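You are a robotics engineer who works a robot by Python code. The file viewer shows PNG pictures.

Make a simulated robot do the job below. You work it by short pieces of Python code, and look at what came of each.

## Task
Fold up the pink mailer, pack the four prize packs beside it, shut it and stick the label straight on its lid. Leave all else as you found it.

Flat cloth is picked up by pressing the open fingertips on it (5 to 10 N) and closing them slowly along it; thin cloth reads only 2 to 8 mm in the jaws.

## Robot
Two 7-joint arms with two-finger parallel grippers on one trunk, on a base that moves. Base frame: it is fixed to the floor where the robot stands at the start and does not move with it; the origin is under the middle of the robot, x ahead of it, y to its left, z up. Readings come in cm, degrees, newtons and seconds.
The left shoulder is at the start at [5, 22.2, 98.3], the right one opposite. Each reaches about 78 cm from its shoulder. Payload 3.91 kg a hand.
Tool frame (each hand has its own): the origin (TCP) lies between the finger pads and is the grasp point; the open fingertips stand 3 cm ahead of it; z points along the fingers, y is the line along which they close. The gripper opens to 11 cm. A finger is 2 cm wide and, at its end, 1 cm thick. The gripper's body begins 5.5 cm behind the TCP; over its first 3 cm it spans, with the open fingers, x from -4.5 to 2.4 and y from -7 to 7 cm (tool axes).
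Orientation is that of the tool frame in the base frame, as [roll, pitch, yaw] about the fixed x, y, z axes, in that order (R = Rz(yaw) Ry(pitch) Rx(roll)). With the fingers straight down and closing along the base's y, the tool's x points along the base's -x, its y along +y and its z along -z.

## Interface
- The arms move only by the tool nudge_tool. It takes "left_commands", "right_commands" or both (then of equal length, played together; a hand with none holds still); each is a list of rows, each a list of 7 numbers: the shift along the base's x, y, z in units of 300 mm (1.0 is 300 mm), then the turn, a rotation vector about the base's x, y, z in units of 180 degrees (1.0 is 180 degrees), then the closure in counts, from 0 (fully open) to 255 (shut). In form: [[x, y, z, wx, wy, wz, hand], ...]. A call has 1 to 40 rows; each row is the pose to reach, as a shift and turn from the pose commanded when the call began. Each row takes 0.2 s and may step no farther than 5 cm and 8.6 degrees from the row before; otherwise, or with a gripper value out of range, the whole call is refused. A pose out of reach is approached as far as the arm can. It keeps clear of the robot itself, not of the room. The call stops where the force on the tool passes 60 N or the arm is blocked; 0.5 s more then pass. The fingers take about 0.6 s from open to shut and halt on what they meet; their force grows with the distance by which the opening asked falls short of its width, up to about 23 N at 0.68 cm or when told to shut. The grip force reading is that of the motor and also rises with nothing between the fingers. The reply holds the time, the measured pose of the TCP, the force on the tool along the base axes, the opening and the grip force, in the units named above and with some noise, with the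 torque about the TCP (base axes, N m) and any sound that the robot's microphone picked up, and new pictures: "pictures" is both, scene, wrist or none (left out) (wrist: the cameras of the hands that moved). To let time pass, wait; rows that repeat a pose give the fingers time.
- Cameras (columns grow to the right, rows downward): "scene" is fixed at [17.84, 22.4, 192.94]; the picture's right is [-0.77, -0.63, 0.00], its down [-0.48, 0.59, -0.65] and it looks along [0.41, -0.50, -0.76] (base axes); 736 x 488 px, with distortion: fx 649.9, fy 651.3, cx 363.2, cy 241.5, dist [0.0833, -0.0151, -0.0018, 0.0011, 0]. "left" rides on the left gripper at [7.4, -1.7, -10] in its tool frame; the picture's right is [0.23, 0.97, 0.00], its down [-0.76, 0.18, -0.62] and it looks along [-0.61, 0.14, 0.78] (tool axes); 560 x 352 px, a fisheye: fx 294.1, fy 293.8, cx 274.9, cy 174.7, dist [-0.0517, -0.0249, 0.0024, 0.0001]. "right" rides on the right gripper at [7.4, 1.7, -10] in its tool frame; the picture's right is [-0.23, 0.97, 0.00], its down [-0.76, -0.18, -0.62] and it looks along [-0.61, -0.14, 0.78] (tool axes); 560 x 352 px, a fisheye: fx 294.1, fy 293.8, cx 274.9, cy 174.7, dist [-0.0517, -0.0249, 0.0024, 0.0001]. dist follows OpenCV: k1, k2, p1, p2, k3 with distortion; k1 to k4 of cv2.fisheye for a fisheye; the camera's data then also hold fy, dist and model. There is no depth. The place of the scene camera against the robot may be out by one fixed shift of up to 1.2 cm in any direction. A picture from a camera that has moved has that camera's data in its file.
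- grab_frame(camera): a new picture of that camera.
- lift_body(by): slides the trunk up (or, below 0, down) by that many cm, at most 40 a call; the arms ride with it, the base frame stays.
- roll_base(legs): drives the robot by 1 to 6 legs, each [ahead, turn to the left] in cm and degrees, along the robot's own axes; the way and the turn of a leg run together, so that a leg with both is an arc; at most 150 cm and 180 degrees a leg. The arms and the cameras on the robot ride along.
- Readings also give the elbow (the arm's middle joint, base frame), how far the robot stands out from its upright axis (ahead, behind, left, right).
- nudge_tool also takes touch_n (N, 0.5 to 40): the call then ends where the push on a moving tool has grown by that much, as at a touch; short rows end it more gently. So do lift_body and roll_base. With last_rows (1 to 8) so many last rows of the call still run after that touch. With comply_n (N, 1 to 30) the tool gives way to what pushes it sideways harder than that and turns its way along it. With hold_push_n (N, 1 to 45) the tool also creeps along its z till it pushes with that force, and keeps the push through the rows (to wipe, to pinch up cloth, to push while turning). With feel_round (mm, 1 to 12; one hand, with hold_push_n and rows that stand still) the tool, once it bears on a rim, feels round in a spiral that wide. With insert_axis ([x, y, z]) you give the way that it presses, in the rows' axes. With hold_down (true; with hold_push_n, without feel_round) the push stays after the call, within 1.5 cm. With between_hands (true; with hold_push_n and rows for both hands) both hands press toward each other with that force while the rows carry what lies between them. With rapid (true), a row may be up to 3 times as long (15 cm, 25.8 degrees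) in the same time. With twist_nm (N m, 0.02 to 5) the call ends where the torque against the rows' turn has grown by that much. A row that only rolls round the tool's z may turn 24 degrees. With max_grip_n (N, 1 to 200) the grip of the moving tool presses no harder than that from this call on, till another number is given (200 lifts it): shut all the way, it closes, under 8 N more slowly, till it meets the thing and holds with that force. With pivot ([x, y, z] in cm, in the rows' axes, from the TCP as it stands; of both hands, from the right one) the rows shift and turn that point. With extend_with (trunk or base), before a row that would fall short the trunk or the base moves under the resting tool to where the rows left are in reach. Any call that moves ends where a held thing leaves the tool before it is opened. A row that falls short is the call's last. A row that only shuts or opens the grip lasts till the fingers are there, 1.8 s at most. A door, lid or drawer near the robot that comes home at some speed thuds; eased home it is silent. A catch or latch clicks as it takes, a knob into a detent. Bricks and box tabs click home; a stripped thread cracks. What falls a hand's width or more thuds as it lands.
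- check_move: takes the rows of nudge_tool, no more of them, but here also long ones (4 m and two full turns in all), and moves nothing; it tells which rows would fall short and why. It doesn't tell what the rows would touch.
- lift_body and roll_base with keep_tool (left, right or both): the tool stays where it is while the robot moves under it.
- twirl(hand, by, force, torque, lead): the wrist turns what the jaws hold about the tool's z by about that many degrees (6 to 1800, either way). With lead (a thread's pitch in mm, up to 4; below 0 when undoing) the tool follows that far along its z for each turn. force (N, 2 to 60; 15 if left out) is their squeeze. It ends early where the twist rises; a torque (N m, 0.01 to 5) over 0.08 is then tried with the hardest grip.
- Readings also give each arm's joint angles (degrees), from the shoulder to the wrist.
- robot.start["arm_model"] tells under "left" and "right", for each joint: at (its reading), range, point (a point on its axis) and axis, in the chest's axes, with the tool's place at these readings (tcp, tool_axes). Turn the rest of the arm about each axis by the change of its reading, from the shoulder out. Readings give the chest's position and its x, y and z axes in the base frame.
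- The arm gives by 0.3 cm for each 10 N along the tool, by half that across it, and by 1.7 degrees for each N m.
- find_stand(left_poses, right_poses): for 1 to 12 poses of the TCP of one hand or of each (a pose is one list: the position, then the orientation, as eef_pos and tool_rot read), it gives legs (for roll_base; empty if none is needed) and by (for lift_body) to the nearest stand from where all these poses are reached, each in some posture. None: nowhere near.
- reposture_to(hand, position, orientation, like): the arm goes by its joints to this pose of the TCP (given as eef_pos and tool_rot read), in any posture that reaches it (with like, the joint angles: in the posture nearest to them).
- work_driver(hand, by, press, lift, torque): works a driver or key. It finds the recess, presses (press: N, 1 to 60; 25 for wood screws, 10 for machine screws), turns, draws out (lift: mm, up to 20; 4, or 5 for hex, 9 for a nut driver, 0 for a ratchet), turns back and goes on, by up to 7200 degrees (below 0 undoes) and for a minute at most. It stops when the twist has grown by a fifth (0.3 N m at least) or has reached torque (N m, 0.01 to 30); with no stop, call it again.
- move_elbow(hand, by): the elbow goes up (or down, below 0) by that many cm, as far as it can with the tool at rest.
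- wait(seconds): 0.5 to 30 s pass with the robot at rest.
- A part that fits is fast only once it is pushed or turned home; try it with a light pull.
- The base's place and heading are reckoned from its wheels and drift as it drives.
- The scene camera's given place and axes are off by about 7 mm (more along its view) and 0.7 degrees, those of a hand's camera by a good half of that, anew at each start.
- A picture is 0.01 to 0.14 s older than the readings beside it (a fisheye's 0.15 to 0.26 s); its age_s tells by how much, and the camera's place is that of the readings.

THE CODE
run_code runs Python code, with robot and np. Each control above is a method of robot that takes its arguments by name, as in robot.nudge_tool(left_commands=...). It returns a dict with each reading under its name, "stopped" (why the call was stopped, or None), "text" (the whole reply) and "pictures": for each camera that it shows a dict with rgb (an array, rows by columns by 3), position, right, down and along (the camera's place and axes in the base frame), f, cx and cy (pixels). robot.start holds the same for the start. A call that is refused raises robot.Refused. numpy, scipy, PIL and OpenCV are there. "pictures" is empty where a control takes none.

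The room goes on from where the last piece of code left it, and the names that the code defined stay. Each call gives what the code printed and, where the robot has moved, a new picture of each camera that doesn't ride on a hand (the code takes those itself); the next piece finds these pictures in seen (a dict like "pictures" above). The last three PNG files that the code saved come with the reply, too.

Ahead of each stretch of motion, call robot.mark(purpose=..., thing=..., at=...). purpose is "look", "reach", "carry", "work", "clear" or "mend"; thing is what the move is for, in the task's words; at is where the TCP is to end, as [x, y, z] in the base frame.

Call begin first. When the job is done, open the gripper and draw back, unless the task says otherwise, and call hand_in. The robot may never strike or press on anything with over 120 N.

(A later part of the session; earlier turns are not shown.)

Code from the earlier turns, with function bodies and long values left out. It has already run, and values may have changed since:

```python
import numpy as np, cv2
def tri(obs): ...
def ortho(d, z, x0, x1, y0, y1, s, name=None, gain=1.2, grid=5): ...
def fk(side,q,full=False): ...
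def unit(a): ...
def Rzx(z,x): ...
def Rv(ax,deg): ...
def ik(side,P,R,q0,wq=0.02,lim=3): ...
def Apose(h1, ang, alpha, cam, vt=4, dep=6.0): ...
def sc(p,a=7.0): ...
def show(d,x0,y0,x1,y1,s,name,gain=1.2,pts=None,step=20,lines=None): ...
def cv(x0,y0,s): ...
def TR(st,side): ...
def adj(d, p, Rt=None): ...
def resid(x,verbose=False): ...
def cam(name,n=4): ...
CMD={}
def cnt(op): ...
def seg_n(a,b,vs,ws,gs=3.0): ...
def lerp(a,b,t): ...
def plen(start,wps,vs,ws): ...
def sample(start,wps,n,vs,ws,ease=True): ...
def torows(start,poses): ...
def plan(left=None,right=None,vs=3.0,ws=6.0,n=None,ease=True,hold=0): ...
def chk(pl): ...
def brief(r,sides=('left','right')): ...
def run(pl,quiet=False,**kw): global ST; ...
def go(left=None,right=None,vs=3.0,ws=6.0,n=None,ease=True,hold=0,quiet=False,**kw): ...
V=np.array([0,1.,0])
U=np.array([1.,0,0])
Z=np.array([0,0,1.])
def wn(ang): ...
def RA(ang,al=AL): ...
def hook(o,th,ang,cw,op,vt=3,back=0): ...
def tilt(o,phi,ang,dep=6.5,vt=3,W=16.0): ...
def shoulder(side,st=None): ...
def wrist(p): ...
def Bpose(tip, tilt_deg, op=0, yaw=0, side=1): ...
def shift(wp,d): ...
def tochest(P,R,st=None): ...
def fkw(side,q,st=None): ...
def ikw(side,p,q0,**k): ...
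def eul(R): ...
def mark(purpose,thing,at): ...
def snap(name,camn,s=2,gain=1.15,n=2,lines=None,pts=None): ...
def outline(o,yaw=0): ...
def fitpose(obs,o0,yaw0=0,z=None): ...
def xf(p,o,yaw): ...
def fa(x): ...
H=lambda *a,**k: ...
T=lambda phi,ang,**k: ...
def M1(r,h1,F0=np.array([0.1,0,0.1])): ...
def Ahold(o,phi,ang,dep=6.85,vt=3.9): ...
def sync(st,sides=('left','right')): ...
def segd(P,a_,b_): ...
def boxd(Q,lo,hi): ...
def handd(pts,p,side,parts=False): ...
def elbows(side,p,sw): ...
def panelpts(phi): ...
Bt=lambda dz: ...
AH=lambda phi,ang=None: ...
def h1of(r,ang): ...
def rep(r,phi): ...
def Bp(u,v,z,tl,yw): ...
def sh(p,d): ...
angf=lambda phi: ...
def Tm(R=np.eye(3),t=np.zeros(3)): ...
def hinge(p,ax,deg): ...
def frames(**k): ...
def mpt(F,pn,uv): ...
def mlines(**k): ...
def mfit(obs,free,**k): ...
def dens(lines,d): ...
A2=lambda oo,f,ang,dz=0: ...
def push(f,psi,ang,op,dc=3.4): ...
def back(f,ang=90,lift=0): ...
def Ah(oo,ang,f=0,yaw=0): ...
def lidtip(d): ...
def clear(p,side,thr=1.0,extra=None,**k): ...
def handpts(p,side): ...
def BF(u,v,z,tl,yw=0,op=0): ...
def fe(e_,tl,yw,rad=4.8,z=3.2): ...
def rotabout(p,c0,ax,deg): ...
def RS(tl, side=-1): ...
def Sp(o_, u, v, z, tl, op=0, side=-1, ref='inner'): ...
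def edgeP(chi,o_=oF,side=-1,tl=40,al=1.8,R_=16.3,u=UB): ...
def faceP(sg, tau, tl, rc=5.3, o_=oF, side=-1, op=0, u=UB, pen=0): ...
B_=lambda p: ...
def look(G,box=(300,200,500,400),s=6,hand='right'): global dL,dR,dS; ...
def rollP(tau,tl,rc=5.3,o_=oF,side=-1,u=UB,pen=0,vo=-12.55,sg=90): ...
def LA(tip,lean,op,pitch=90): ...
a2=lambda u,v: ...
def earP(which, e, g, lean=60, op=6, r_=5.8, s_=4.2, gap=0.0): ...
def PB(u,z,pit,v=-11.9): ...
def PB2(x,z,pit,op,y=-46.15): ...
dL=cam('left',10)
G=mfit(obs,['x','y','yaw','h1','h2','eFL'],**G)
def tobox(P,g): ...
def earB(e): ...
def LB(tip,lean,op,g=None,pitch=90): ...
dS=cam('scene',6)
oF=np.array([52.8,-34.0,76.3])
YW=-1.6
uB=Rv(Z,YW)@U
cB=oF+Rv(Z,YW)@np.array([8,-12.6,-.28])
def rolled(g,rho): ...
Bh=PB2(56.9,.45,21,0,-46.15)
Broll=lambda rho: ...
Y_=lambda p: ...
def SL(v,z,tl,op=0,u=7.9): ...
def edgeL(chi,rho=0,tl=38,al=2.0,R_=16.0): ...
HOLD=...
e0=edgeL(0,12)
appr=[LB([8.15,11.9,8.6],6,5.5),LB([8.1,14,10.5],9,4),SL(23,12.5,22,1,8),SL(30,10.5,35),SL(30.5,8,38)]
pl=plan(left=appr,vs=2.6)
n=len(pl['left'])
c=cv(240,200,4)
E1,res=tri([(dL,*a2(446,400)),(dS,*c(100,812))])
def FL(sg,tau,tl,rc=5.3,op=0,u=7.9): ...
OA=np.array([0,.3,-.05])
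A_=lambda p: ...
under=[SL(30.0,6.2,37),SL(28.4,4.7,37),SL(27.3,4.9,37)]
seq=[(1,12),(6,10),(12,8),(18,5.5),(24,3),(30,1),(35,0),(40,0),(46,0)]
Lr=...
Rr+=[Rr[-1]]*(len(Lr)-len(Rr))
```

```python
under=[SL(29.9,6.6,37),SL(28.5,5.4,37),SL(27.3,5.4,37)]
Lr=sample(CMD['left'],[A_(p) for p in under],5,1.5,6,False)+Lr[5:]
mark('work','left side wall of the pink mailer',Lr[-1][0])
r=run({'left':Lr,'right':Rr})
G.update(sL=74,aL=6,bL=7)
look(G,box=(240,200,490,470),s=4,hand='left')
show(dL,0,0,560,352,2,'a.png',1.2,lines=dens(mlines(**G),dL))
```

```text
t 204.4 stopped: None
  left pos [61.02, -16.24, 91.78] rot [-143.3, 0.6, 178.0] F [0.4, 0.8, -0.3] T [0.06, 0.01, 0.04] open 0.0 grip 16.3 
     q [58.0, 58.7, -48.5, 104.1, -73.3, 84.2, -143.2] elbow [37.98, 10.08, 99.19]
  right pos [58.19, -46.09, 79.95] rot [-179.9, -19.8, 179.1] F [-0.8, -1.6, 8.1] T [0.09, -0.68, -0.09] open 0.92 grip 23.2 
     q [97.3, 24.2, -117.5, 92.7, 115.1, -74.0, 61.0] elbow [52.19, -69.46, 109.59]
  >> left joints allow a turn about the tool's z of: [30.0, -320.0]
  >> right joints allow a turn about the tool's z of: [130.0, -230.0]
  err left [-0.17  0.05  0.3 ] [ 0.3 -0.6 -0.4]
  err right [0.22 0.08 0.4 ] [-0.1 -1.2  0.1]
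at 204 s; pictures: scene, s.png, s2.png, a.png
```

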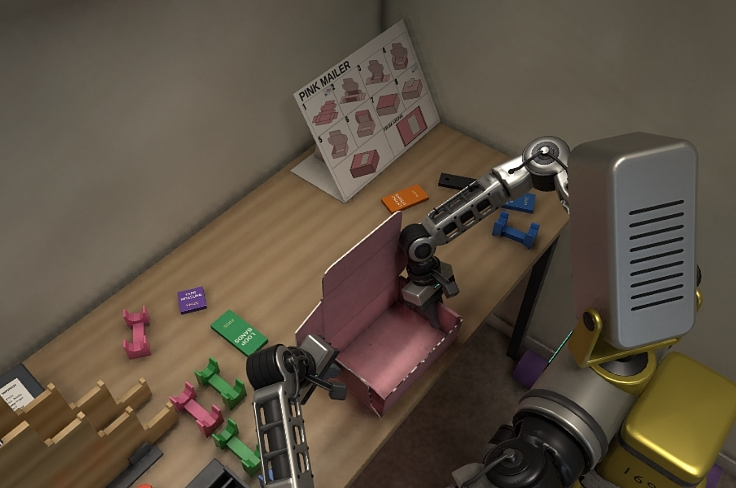

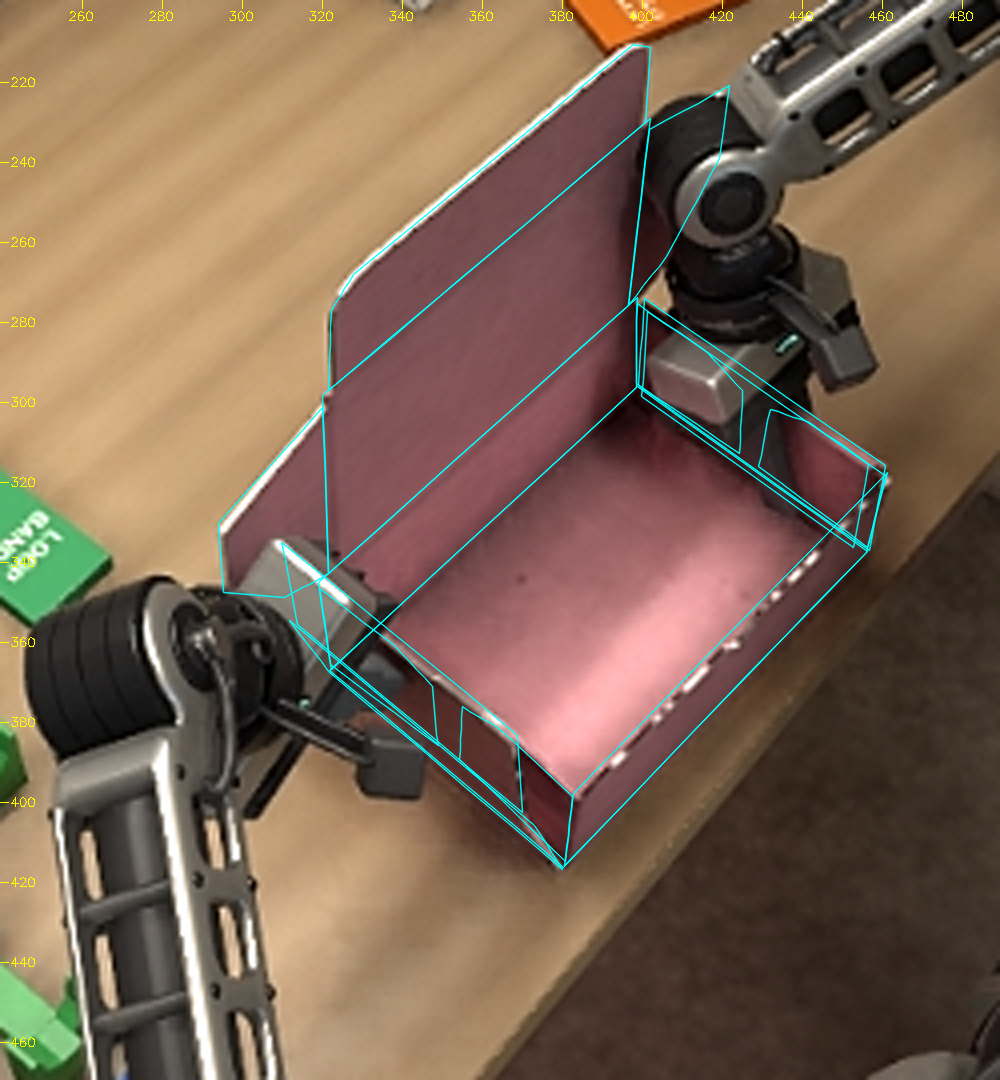

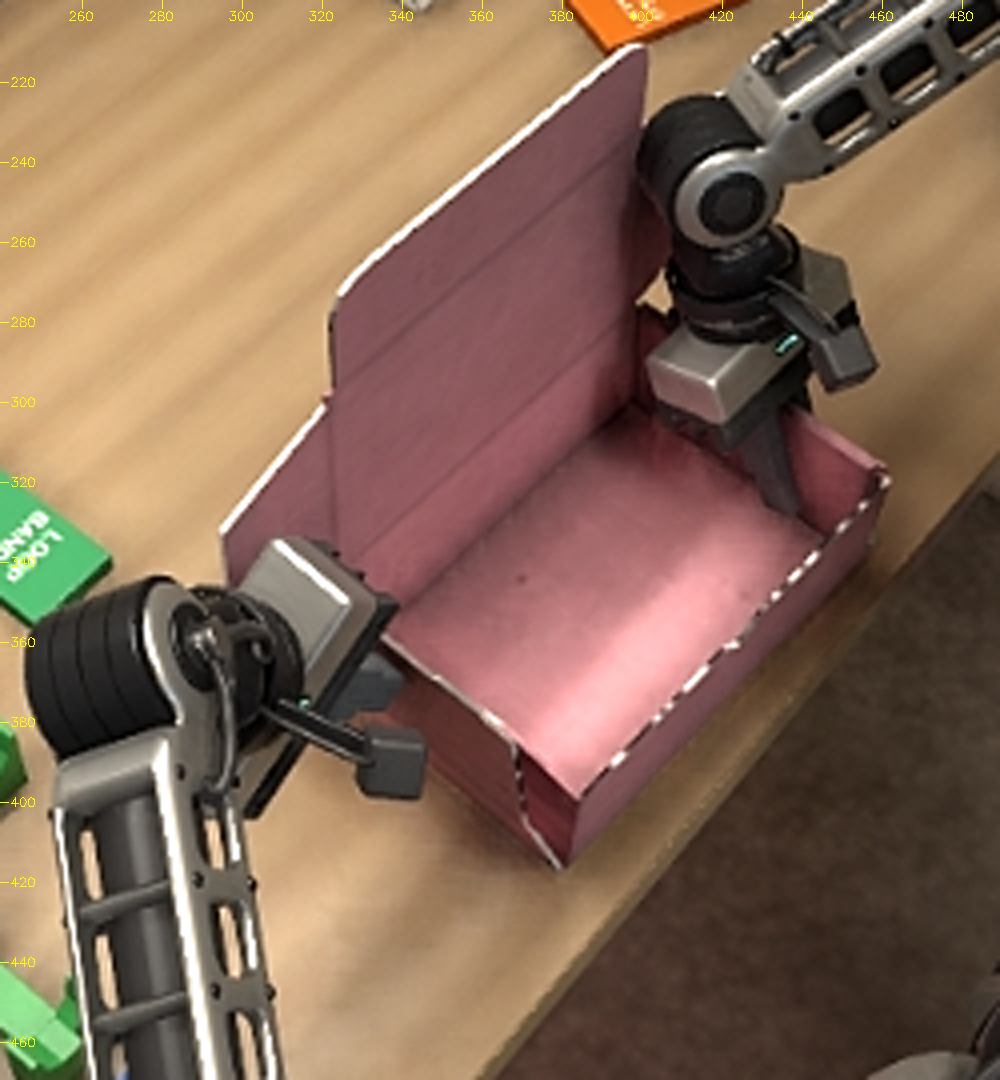

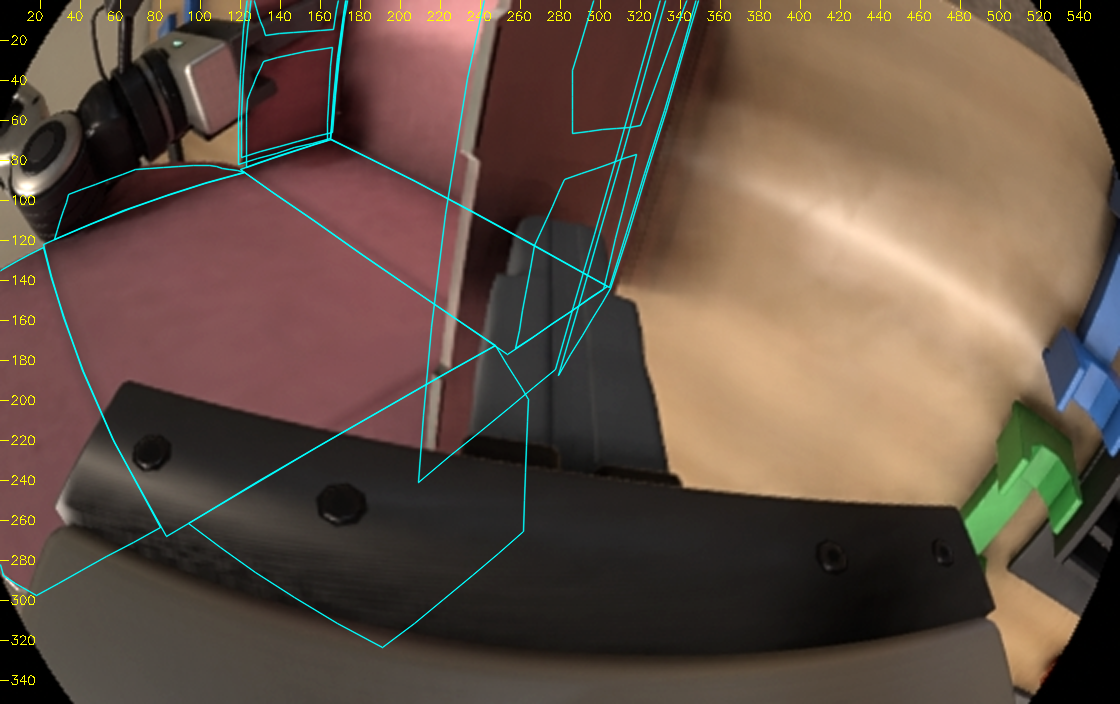

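```python
def pitched(p,pit):
    # pitch about the lowest (rear) corner of the finger tips
    tip=p[0]+3*p[1][:,2];c0=tip+uB*1.0
    return rotabout(p,c0,Rv(Z,YW)@V,pit)
def RLp(sg,tau,tl,rc,op,u,pit): return A_(pitched(FL(sg,tau,tl,rc,op,u),pit))
def opn(tau,tl,rc,vo=-12.6): return rollP(tau,tl,rc,oF,+1,vo=vo)[2]
print([(t,round(opn(t,tl,5.6),2)) for t,tl in[(70,13),(80,14),(90,15),(100,15),(110,14),(120,12),(128,10),(135,9),(142,7),(149,5),(155,4),(161,3),(167,2),(173,1),(179,0)]])
S1=[(78,14,37,5.5,0,7.5,2),(82,15,37,5.5,0,7,5),(86,16,36,5.5,0,6.5,8),(89,20,34,5.6,0,6,11),(90,28,31,5.6,1,5.5,14),(90,36,27,5.6,2,5,17),(90,44,23,5.6,3.2,4.7,19),(90,52,19,5.6,4.4,4.5,20),(90,60,16,5.6,5.6,4.4,20),(90,68,15,5.6,6.7,4.4,20),(90,76,15,5.6,6.7,4.4,20),(90,84,15,5.6,6.7,4.4,20),(90,92,15,5.6,6.7,4.4,20),(90,100,15,5.6,6.7,4.4,20)]
rows=[RLp(*s) for s in S1]
for s,p in zip(S1,rows):
    sv=p[1][:,1]*np.sign(p[1][1,1]);ot=tobox(p[0]+3*p[1][:,2]+sv*p[2]/2,G)
    print(s[:2],'outer tip',ot.round(1),clear(p,'left',1.0,**{**G,'sL':s[0],'aL':s[1]/2,'bL':s[1]/2}),round(handd(handpts(p,'left'),CMD['right'],'right'),1))
fin=RLp(90,180,0,6.6,0,4.4,22)
chk({'left':rows+[fin]});print(clear(fin,'left',1.0,**{**G,'sL':90,'aL':90,'bL':90}))
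```

```text
[(70, np.float64(4.93)), (80, np.float64(6.28)), (90, np.float64(6.46)), (100, np.float64(6.43)), (110, np.float64(6.19)), (120, np.float64(5.77)), (128, np.float64(5.32)), (135, np.float64(4.88)), (142, np.float64(4.36)), (149, np.float64(3.8)), (155, np.float64(3.29)), (161, np.float64(2.75)), (167, np.float64(2.19)), (173, np.float64(1.62)), (179, np.float64(1.04))]
(78, 14) outer tip [ 7.5 15.1 13. ] ['f-1-inL:0.6'] 19.6
(82, 15) outer tip [ 7.  14.  13.1] ['f-1-inL:0.6'] 18.5
(86, 16) outer tip [ 6.5 13.  13.1] ['f-1-inL:0.5'] 17.4
(89, 20) outer tip [ 6.  11.8 13.2] ['f-1-inL:0.6'] 16.3
(90, 28) outer tip [ 5.5 11.7 12.4] ['f-1-inL:0.4'] 15.3
(90, 36) outer tip [ 4.9 12.  11.7] ['f-1-inL:0.5'] 14.6
(90, 44) outer tip [ 4.5 12.5 11. ] ['f-1-inL:0.4'] 13.9
(90, 52) outer tip [ 4.3 13.2 10.3] ['f-1-inL:0.2'] 13.3
(90, 60) outer tip [ 4.2 13.9  9.6] ['f-1-inL:0.1'] 12.8
(90, 68) outer tip [ 4.2 14.6  8.7] ['f-1-inL:0.1'] 12.4
(90, 76) outer tip [ 4.2 13.4  8.2] ['f-1-inL:0.0'] 11.2
(90, 84) outer tip [ 4.2 13.2  7.5] ['f1-outL:0.9', 'f-1-inL:0.1'] 11.0
(90, 92) outer tip [ 4.2 13.1  6.6] ['f1-outL:0.8', 'f-1-inL:0.1'] 10.9
(90, 100) outer tip [ 4.2 13.2  5.8] ['f1-outL:0.9', 'f-1-inL:0.2'] 11.0
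every row is in reach
['wrist-lid:-1.0', 'wrist-tuck:-0.7', 'f1-eFL:0.1', 'f-1-eFL:-0.2', 'body-eBL:0.4', 'body-outL:-0.1', 'f1-outL:-0.3', 'f-1-outL:0.3', 'body-inL:-0.1', 'f1-inL:0.2', 'f-1-inL:-0.2', 'wrist-dL:-1.1']
at 204 s; pictures: scene
```

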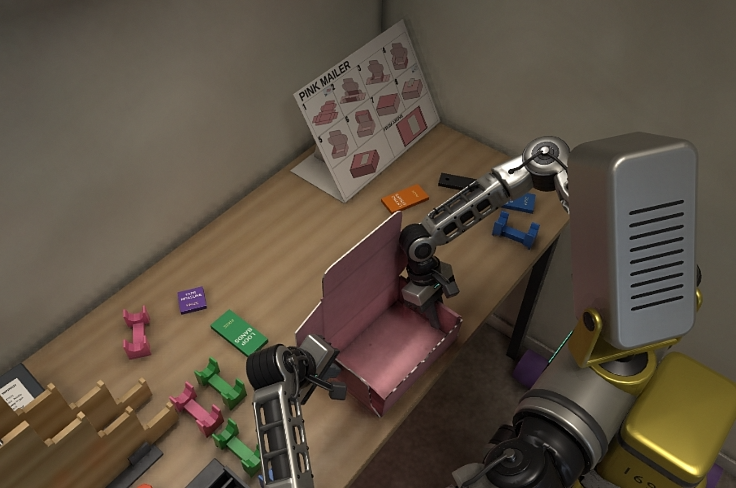

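```python
S1=[(78,14,37,5.5,0,7.5,2),(82,15,37,5.5,0,7,5),(86,16,36,5.5,0,6.5,8),(89,20,34,5.6,0,5.8,11),(90,28,31,5.6,1,5.2,14),(90,36,27,5.6,2,4.7,16.5),(90,44,23,5.6,3.2,4.3,18),(90,52,19,5.6,4.4,4.1,19),(90,60,16,5.6,5.6,4,19),(90,68,15,5.6,6.6,4,19),(90,76,15,5.6,6.6,4,19),(90,84,15,5.6,6.6,4,19),(90,92,15,5.6,6.6,4,19),(90,100,15,5.6,6.6,4,19)]
rows=[RLp(*s) for s in S1]
ops=[0]+[p[2] for p in rows]
rows=[(p[0],p[1],o) for p,o in zip(rows,ops)]
mark('work','left inner wall of the pink mailer',fin[0])
r=run({'left':rows})
G.update(sL=90,aL=50,bL=50)
look(G,box=(240,200,490,470),s=4,hand='left')
show(dL,0,0,560,352,2,'a.png',1.2,lines=dens(mlines(**G),dL))
```

```text
t 207.5 stopped: None
  left pos [58.0, -23.62, 85.88] rot [-165.0, -18.6, 177.6] F [0.0, -0.9, 1.5] T [-0.06, -0.01, -0.01] open 6.62 grip 0.2 
     q [66.5, 38.9, -66.0, 99.3, -82.7, 99.7, -121.6] elbow [46.15, 2.77, 98.35]
  right pos [58.17, -46.09, 79.92] rot [-179.7, -19.6, 179.3] F [-1.5, -2.7, 7.0] T [0.04, -0.82, -0.01] open 0.92 grip 22.7 
     q [97.1, 24.0, -117.8, 92.7, 114.7, -73.7, 61.1] elbow [52.56, -69.45, 109.71]
  >> left joints allow a turn about the tool's z of: [50.0, -300.0]
  err left [-0.09 -0.13  0.19] [-0.  -0.4 -0.8]
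at 208 s; pictures: scene, s.png, s2.png, a.png
```

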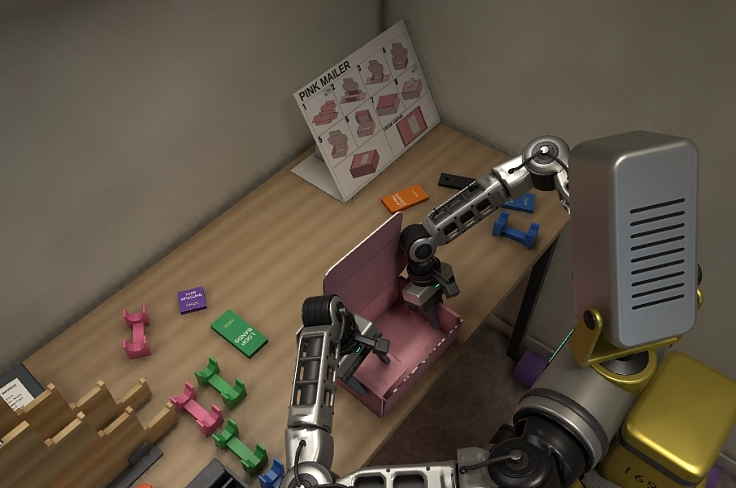

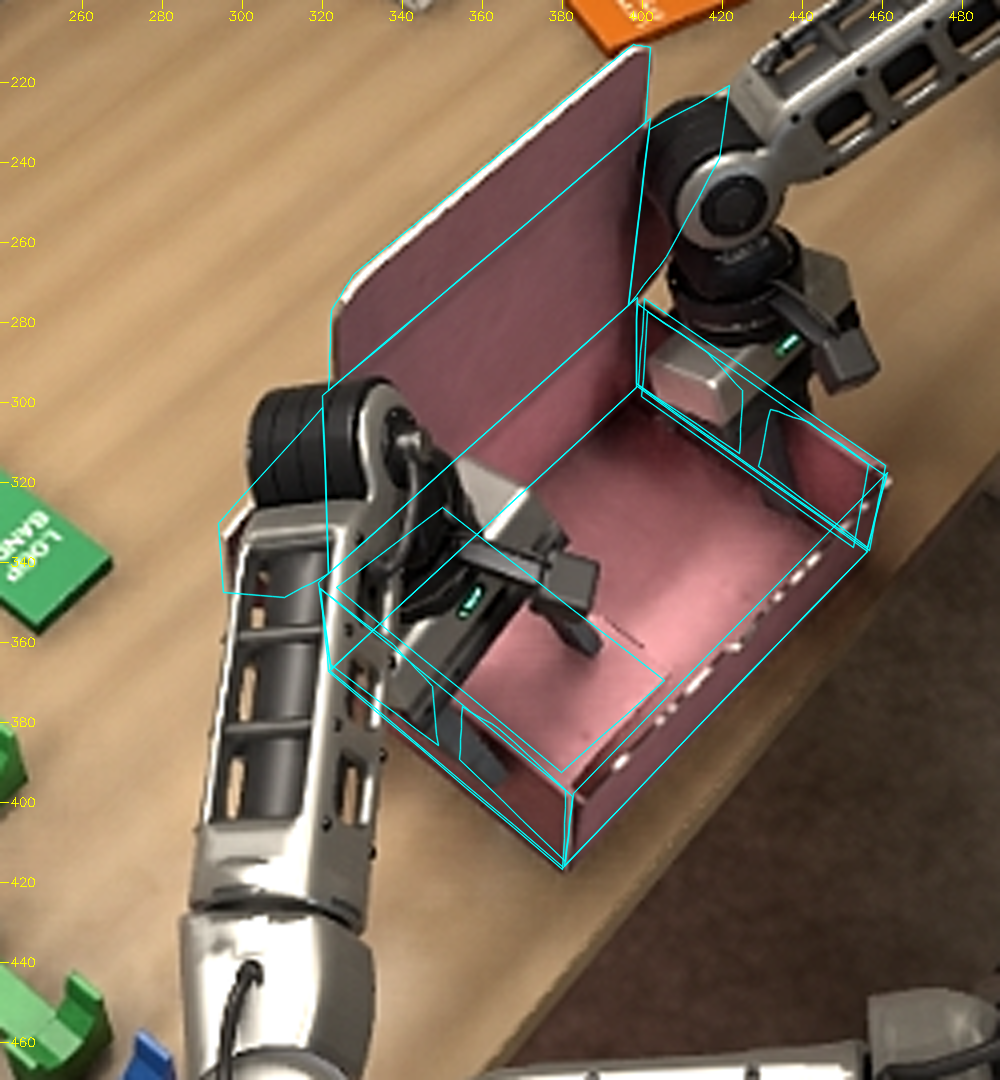

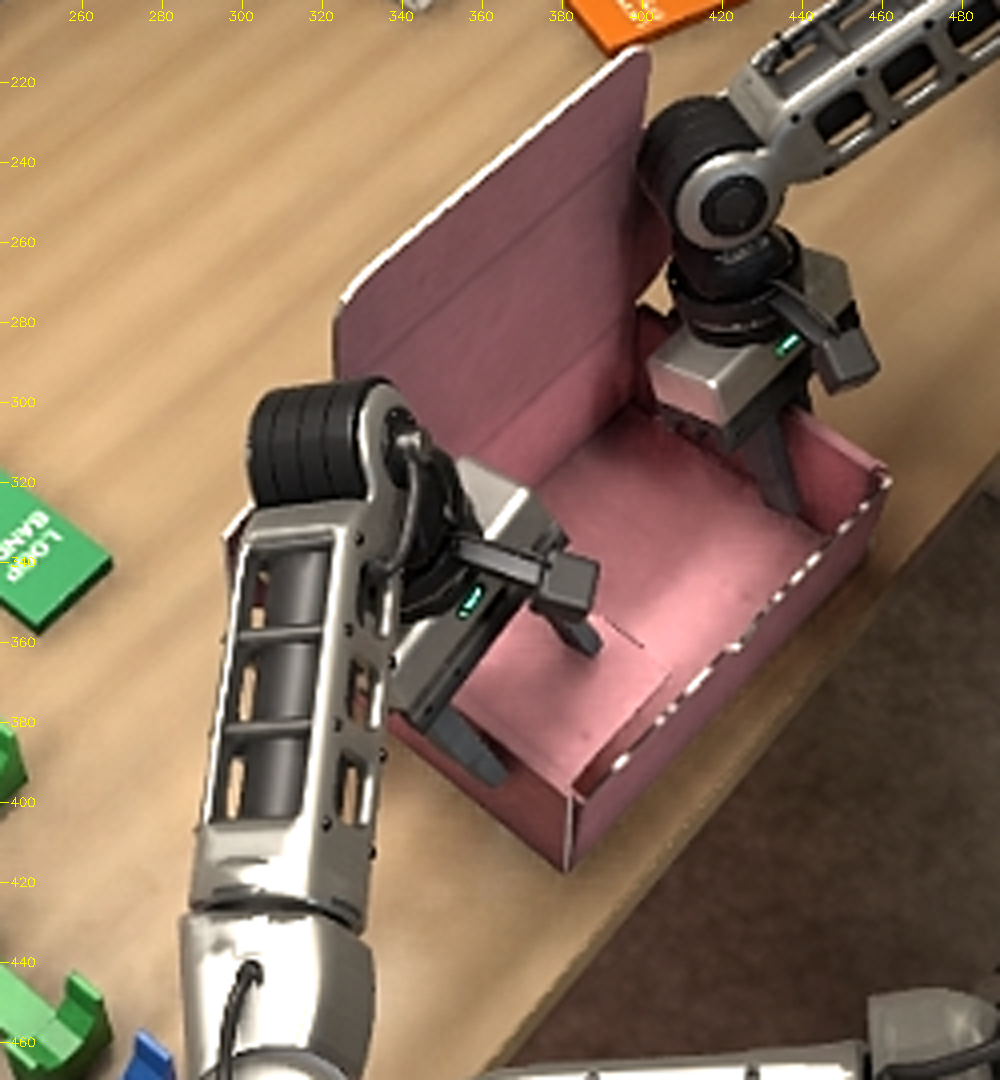

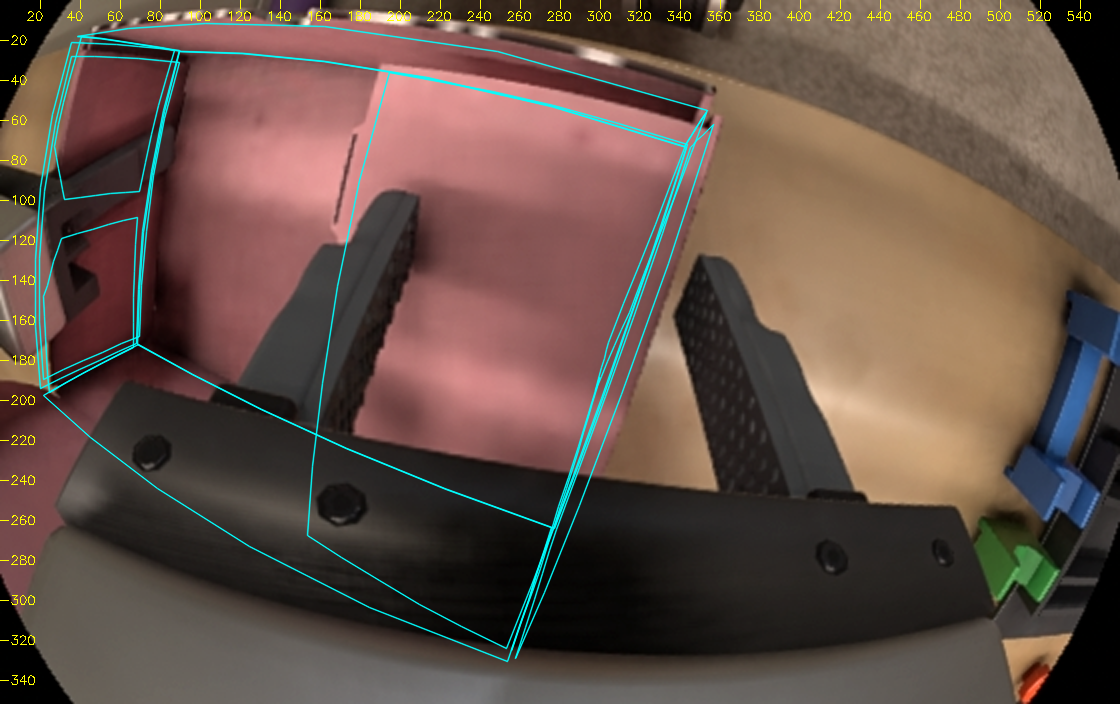

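```python
OA=np.array([0.05,.15,-.1])
S2=[(110,14),(120,12),(128,10),(135,9),(142,7),(149,5),(155,4),(161,3),(167,2),(173,1),(179,0)]
rows=[RLp(90,t,tl,5.6,opn(t,tl,5.6),4,19) for t,tl in S2]
ops=[6.6]+[p[2] for p in rows]+[.7,.7]
rows=[(p[0],p[1],o) for p,o in zip(rows+[rows[-1]]*3,ops)]
print(tobox(rows[-1][0],G), rows[-1][0])
r=run({'left':rows},touch_n=25)
G.update(aL=85,bL=95)
look(G,box=(240,200,490,470),s=4,hand='left')
show(dL,220,0,360,160,7,'s.png',1.7)
```

```text
[ 5.07697815 12.23249199  5.18021972] [ 58.21654993 -21.91403482  81.48021972]
t 211.0 stopped: None
  left pos [58.31, -22.14, 82.03] rot [-178.7, -18.6, 177.4] F [-2.6, -4.9, 8.7] T [-0.57, 0.02, 0.12] open 1.64 grip 17.7 
     q [71.6, 35.7, -78.7, 96.0, -88.4, 101.4, -123.1] elbow [47.22, 1.23, 99.53]
  right pos [58.11, -45.85, 79.91] rot [179.8, -19.5, 178.9] F [0.1, 2.6, 4.8] T [0.13, -0.93, -0.18] open 0.92 grip 23.0 
     q [97.2, 24.1, -117.6, 92.8, 114.9, -73.4, 61.4] elbow [52.32, -69.1, 109.7]
  >> left joints allow a turn about the tool's z of: [40.0, -290.0]
  err left [ 0.09 -0.23  0.55] [-1.2 -0.4 -0.6]
at 211 s; pictures: scene, s2.png, a.png, s.png
```

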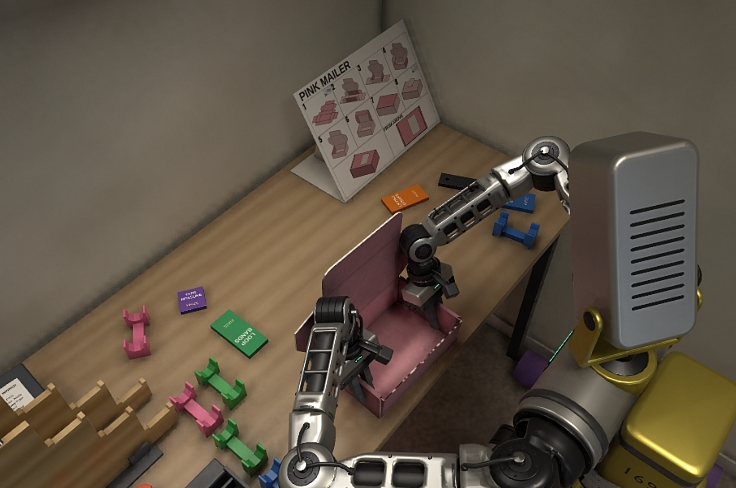

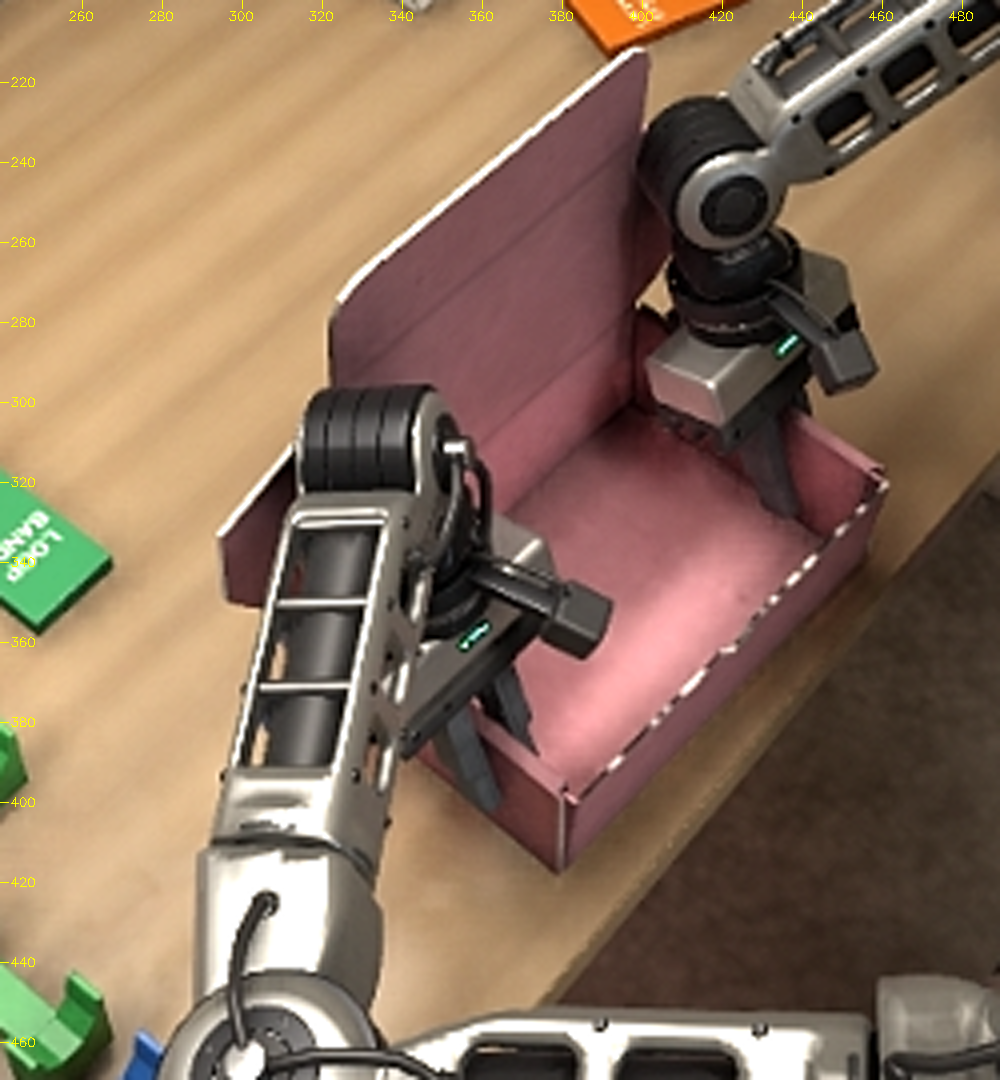

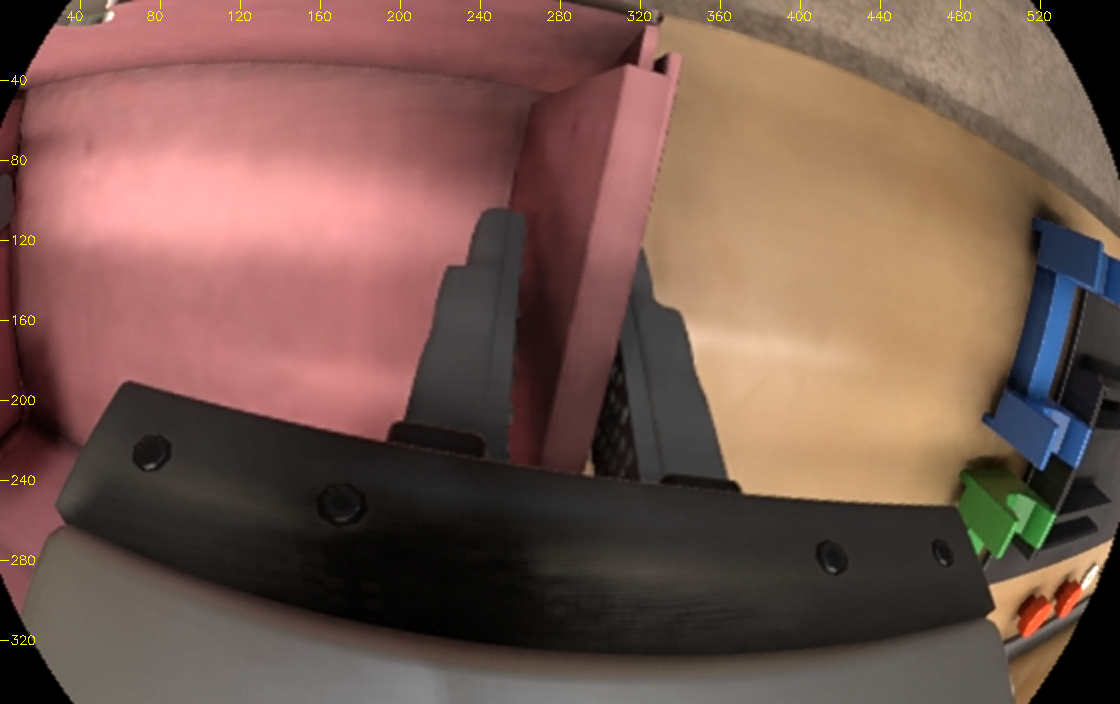

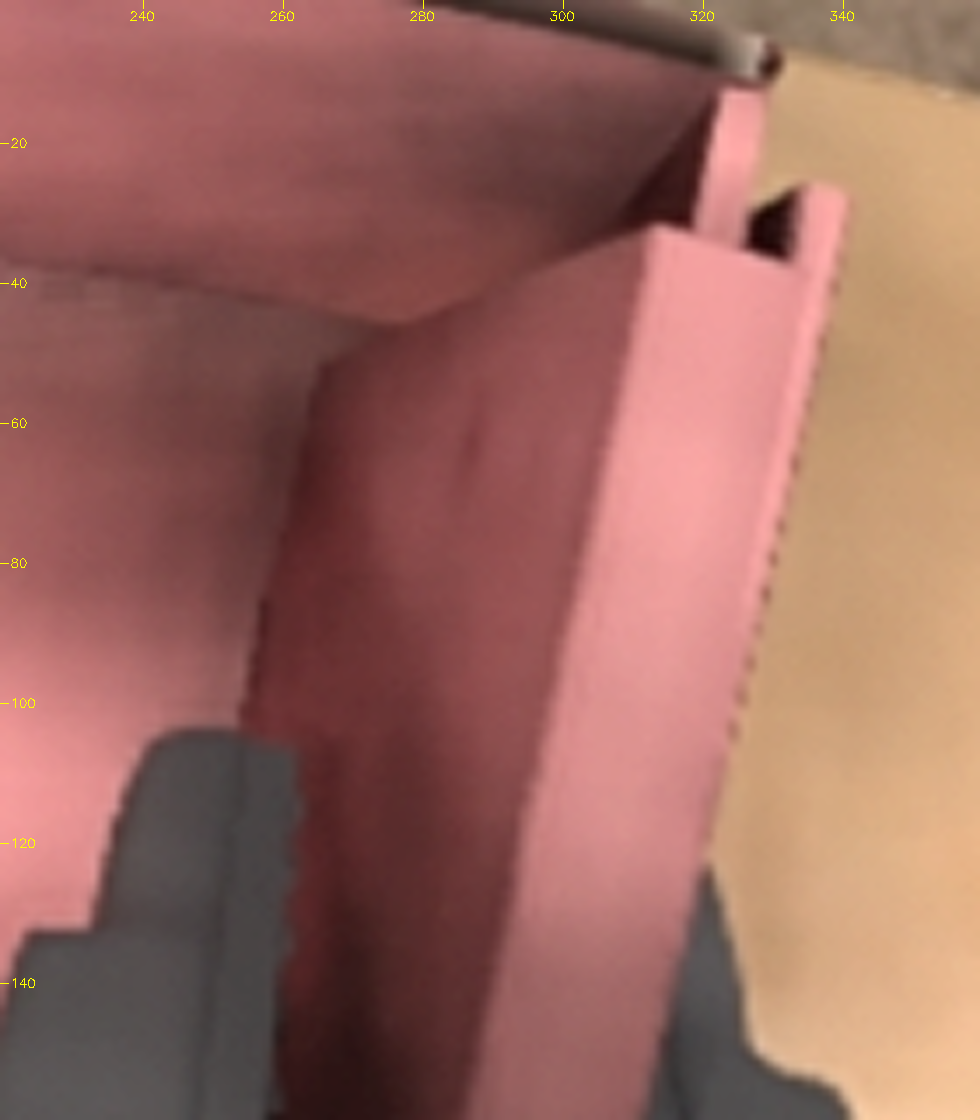

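```python
p=CMD['left']
rows=[(p[0]+[0,0,.3],p[1],.7),(p[0]+[0,-.02,.55],p[1],.3),(p[0]+[0,-.05,.6],p[1],0),(p[0]+[0,-.05,.6],p[1],0),(p[0]+[0,-.05,.6],p[1],0)]
r=run({'left':rows})
dL=cam('left',6);dR=cam('right',6)
show(dL,220,0,360,160,7,'s.png',1.7);show(dR,200,0,340,160,7,'a.png',1.7)
```

```text
t 212.5 stopped: None
  left pos [58.17, -21.94, 82.13] rot [179.9, -19.1, 178.0] F [0.1, 2.1, 0.1] T [0.03, 0.13, 0.29] open 0.9 grip 22.9 
     q [72.1, 35.4, -79.0, 96.0, -88.4, 102.5, -122.2] elbow [47.47, 1.04, 99.59]
  right pos [58.14, -45.87, 79.92] rot [179.9, -19.7, 179.1] F [-0.9, -0.1, 8.1] T [0.15, -0.75, -0.07] open 0.92 grip 22.9 
     q [97.2, 24.1, -117.5, 92.6, 115.1, -73.8, 61.0] elbow [52.32, -69.1, 109.7]
  >> left joints allow a turn about the tool's z of: [50.0, -290.0]
  err left [-0.05  0.02  0.05] [ 0.1  0.1 -0.4]
at 213 s; pictures: scene, s.png, a.png
```

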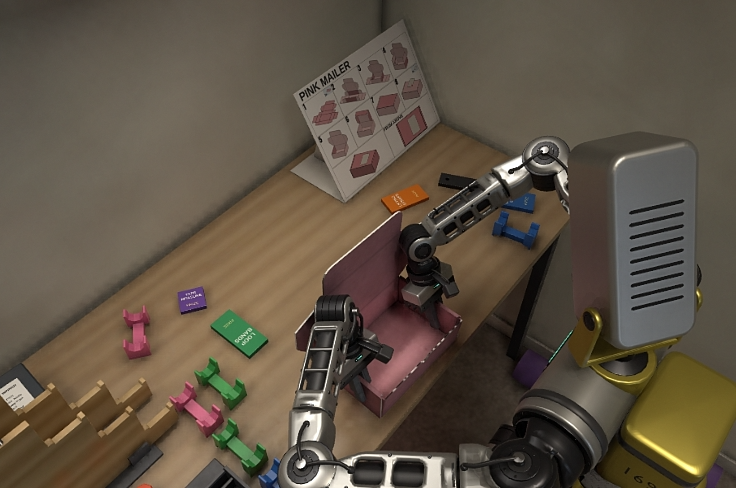

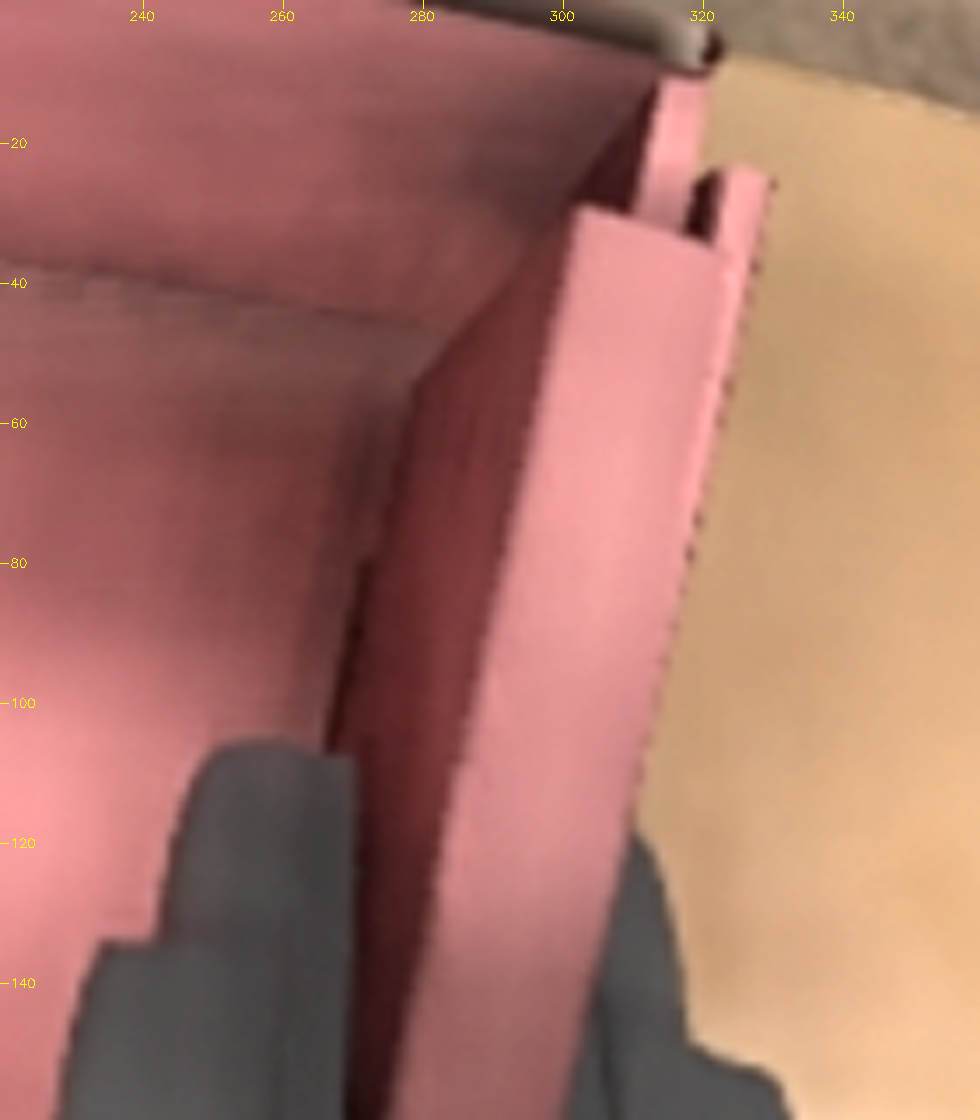

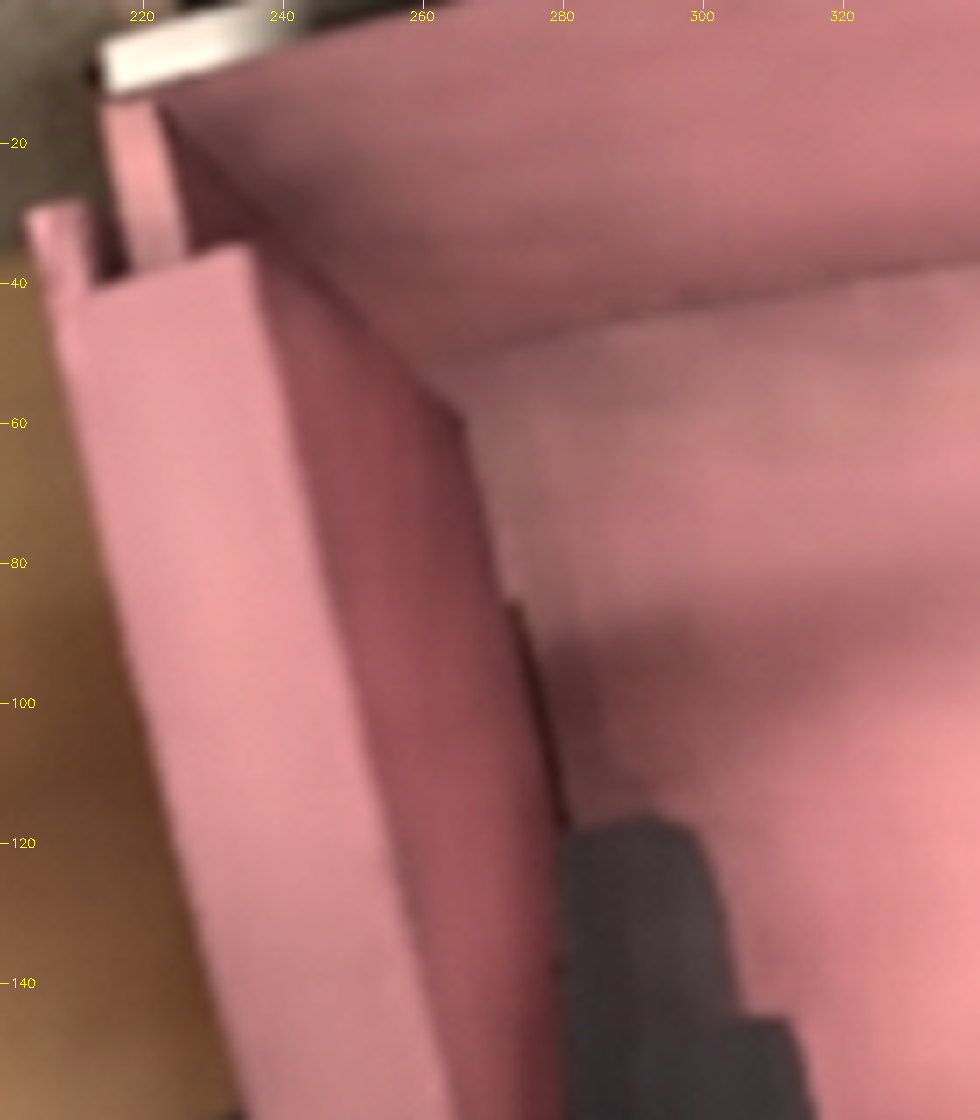

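```python
def PA2(x,z,pit,op,y=-21.97):
    R=Rv(Z,-1.6)@Rv(V,pit)@RS(0,1);return (np.array([x,y,76.3+z])-3*R[:,2],R,op)
rows=[PA2(57.2,z,pt,.72) for z,pt in[(2.9,19),(2.3,19.2),(1.7,19.5),(1.2,20),(.8,20.7),(.4,21.4),(.05,22.1),(-.3,22.7),(-.3,22.7),(-.3,22.7)]]
chk({'left':rows})
mark('work','top of the left wall of the pink mailer',rows[-1][0])
r=run({'left':rows},touch_n=35)
dL=cam('left',6)
show(dL,220,0,360,160,7,'s.png',1.7)
```

```text
every row is in reach
t 214.7 stopped: None
  left pos [58.38, -21.98, 79.79] rot [-179.9, -19.7, 177.8] F [-8.5, 8.6, 23.7] T [-0.08, -1.3, 0.15] open 0.97 grip 8.5 
     q [70.0, 34.3, -80.2, 93.1, -90.1, 100.7, -124.5] elbow [47.42, 0.83, 98.71]
  right pos [58.27, -45.9, 79.81] rot [-179.8, -19.5, 179.2] F [2.5, -0.5, 4.6] T [0.06, -0.72, 0.02] open 0.92 grip 23.3 
     q [97.1, 24.0, -117.7, 92.4, 114.8, -73.8, 60.9] elbow [52.29, -69.36, 109.49]
  >> left joints allow a turn about the tool's z of: [40.0, -290.0]
  >> heard: click, click
  err left [0.02 0.02 1.02] [-0.2 -3.  -0.6]
at 215 s; pictures: scene, s.png
```

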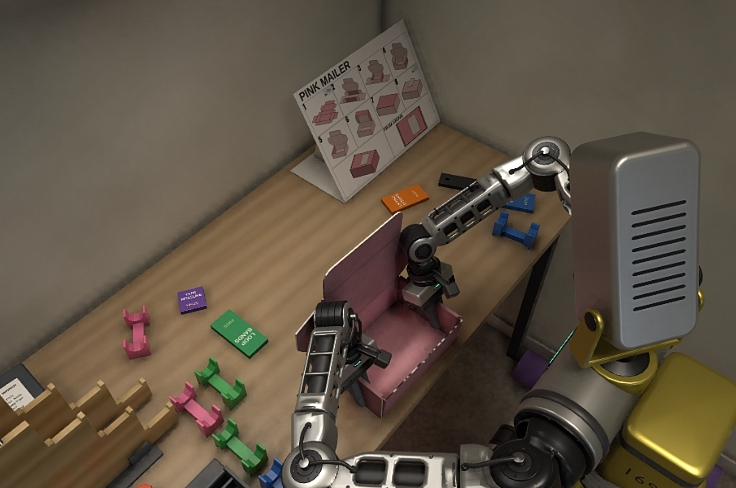

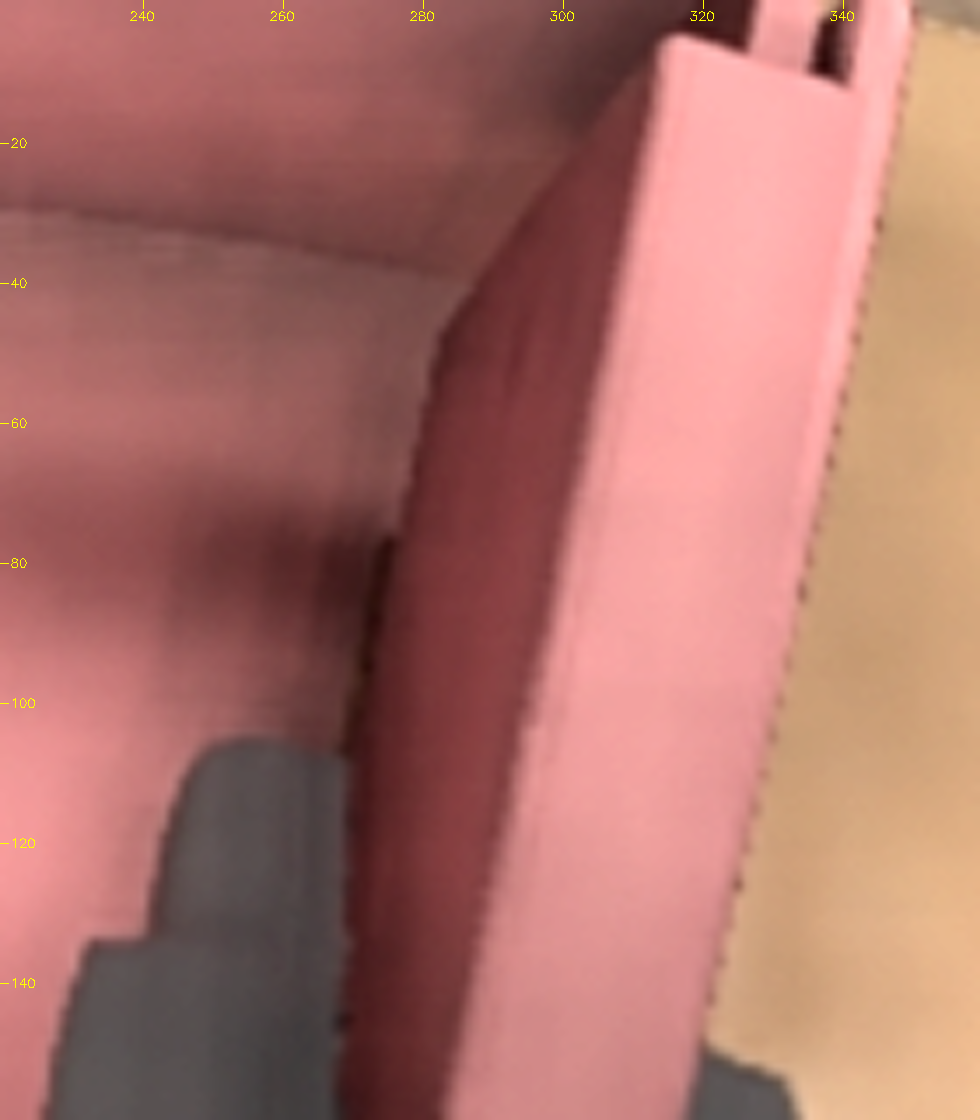

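```python
d0=robot.start['pictures']['scene']
show(d0,0,0,736,488,2,'s.png',1.3,step=40)
dS=cam('scene',12)
show(dS,0,340,110,450,10,'a.png',1.3)
show(dS,280,10,450,210,6,'s2.png',1.5)
```

```text
at 215 s; pictures: s.png, a.png, s2.png
```

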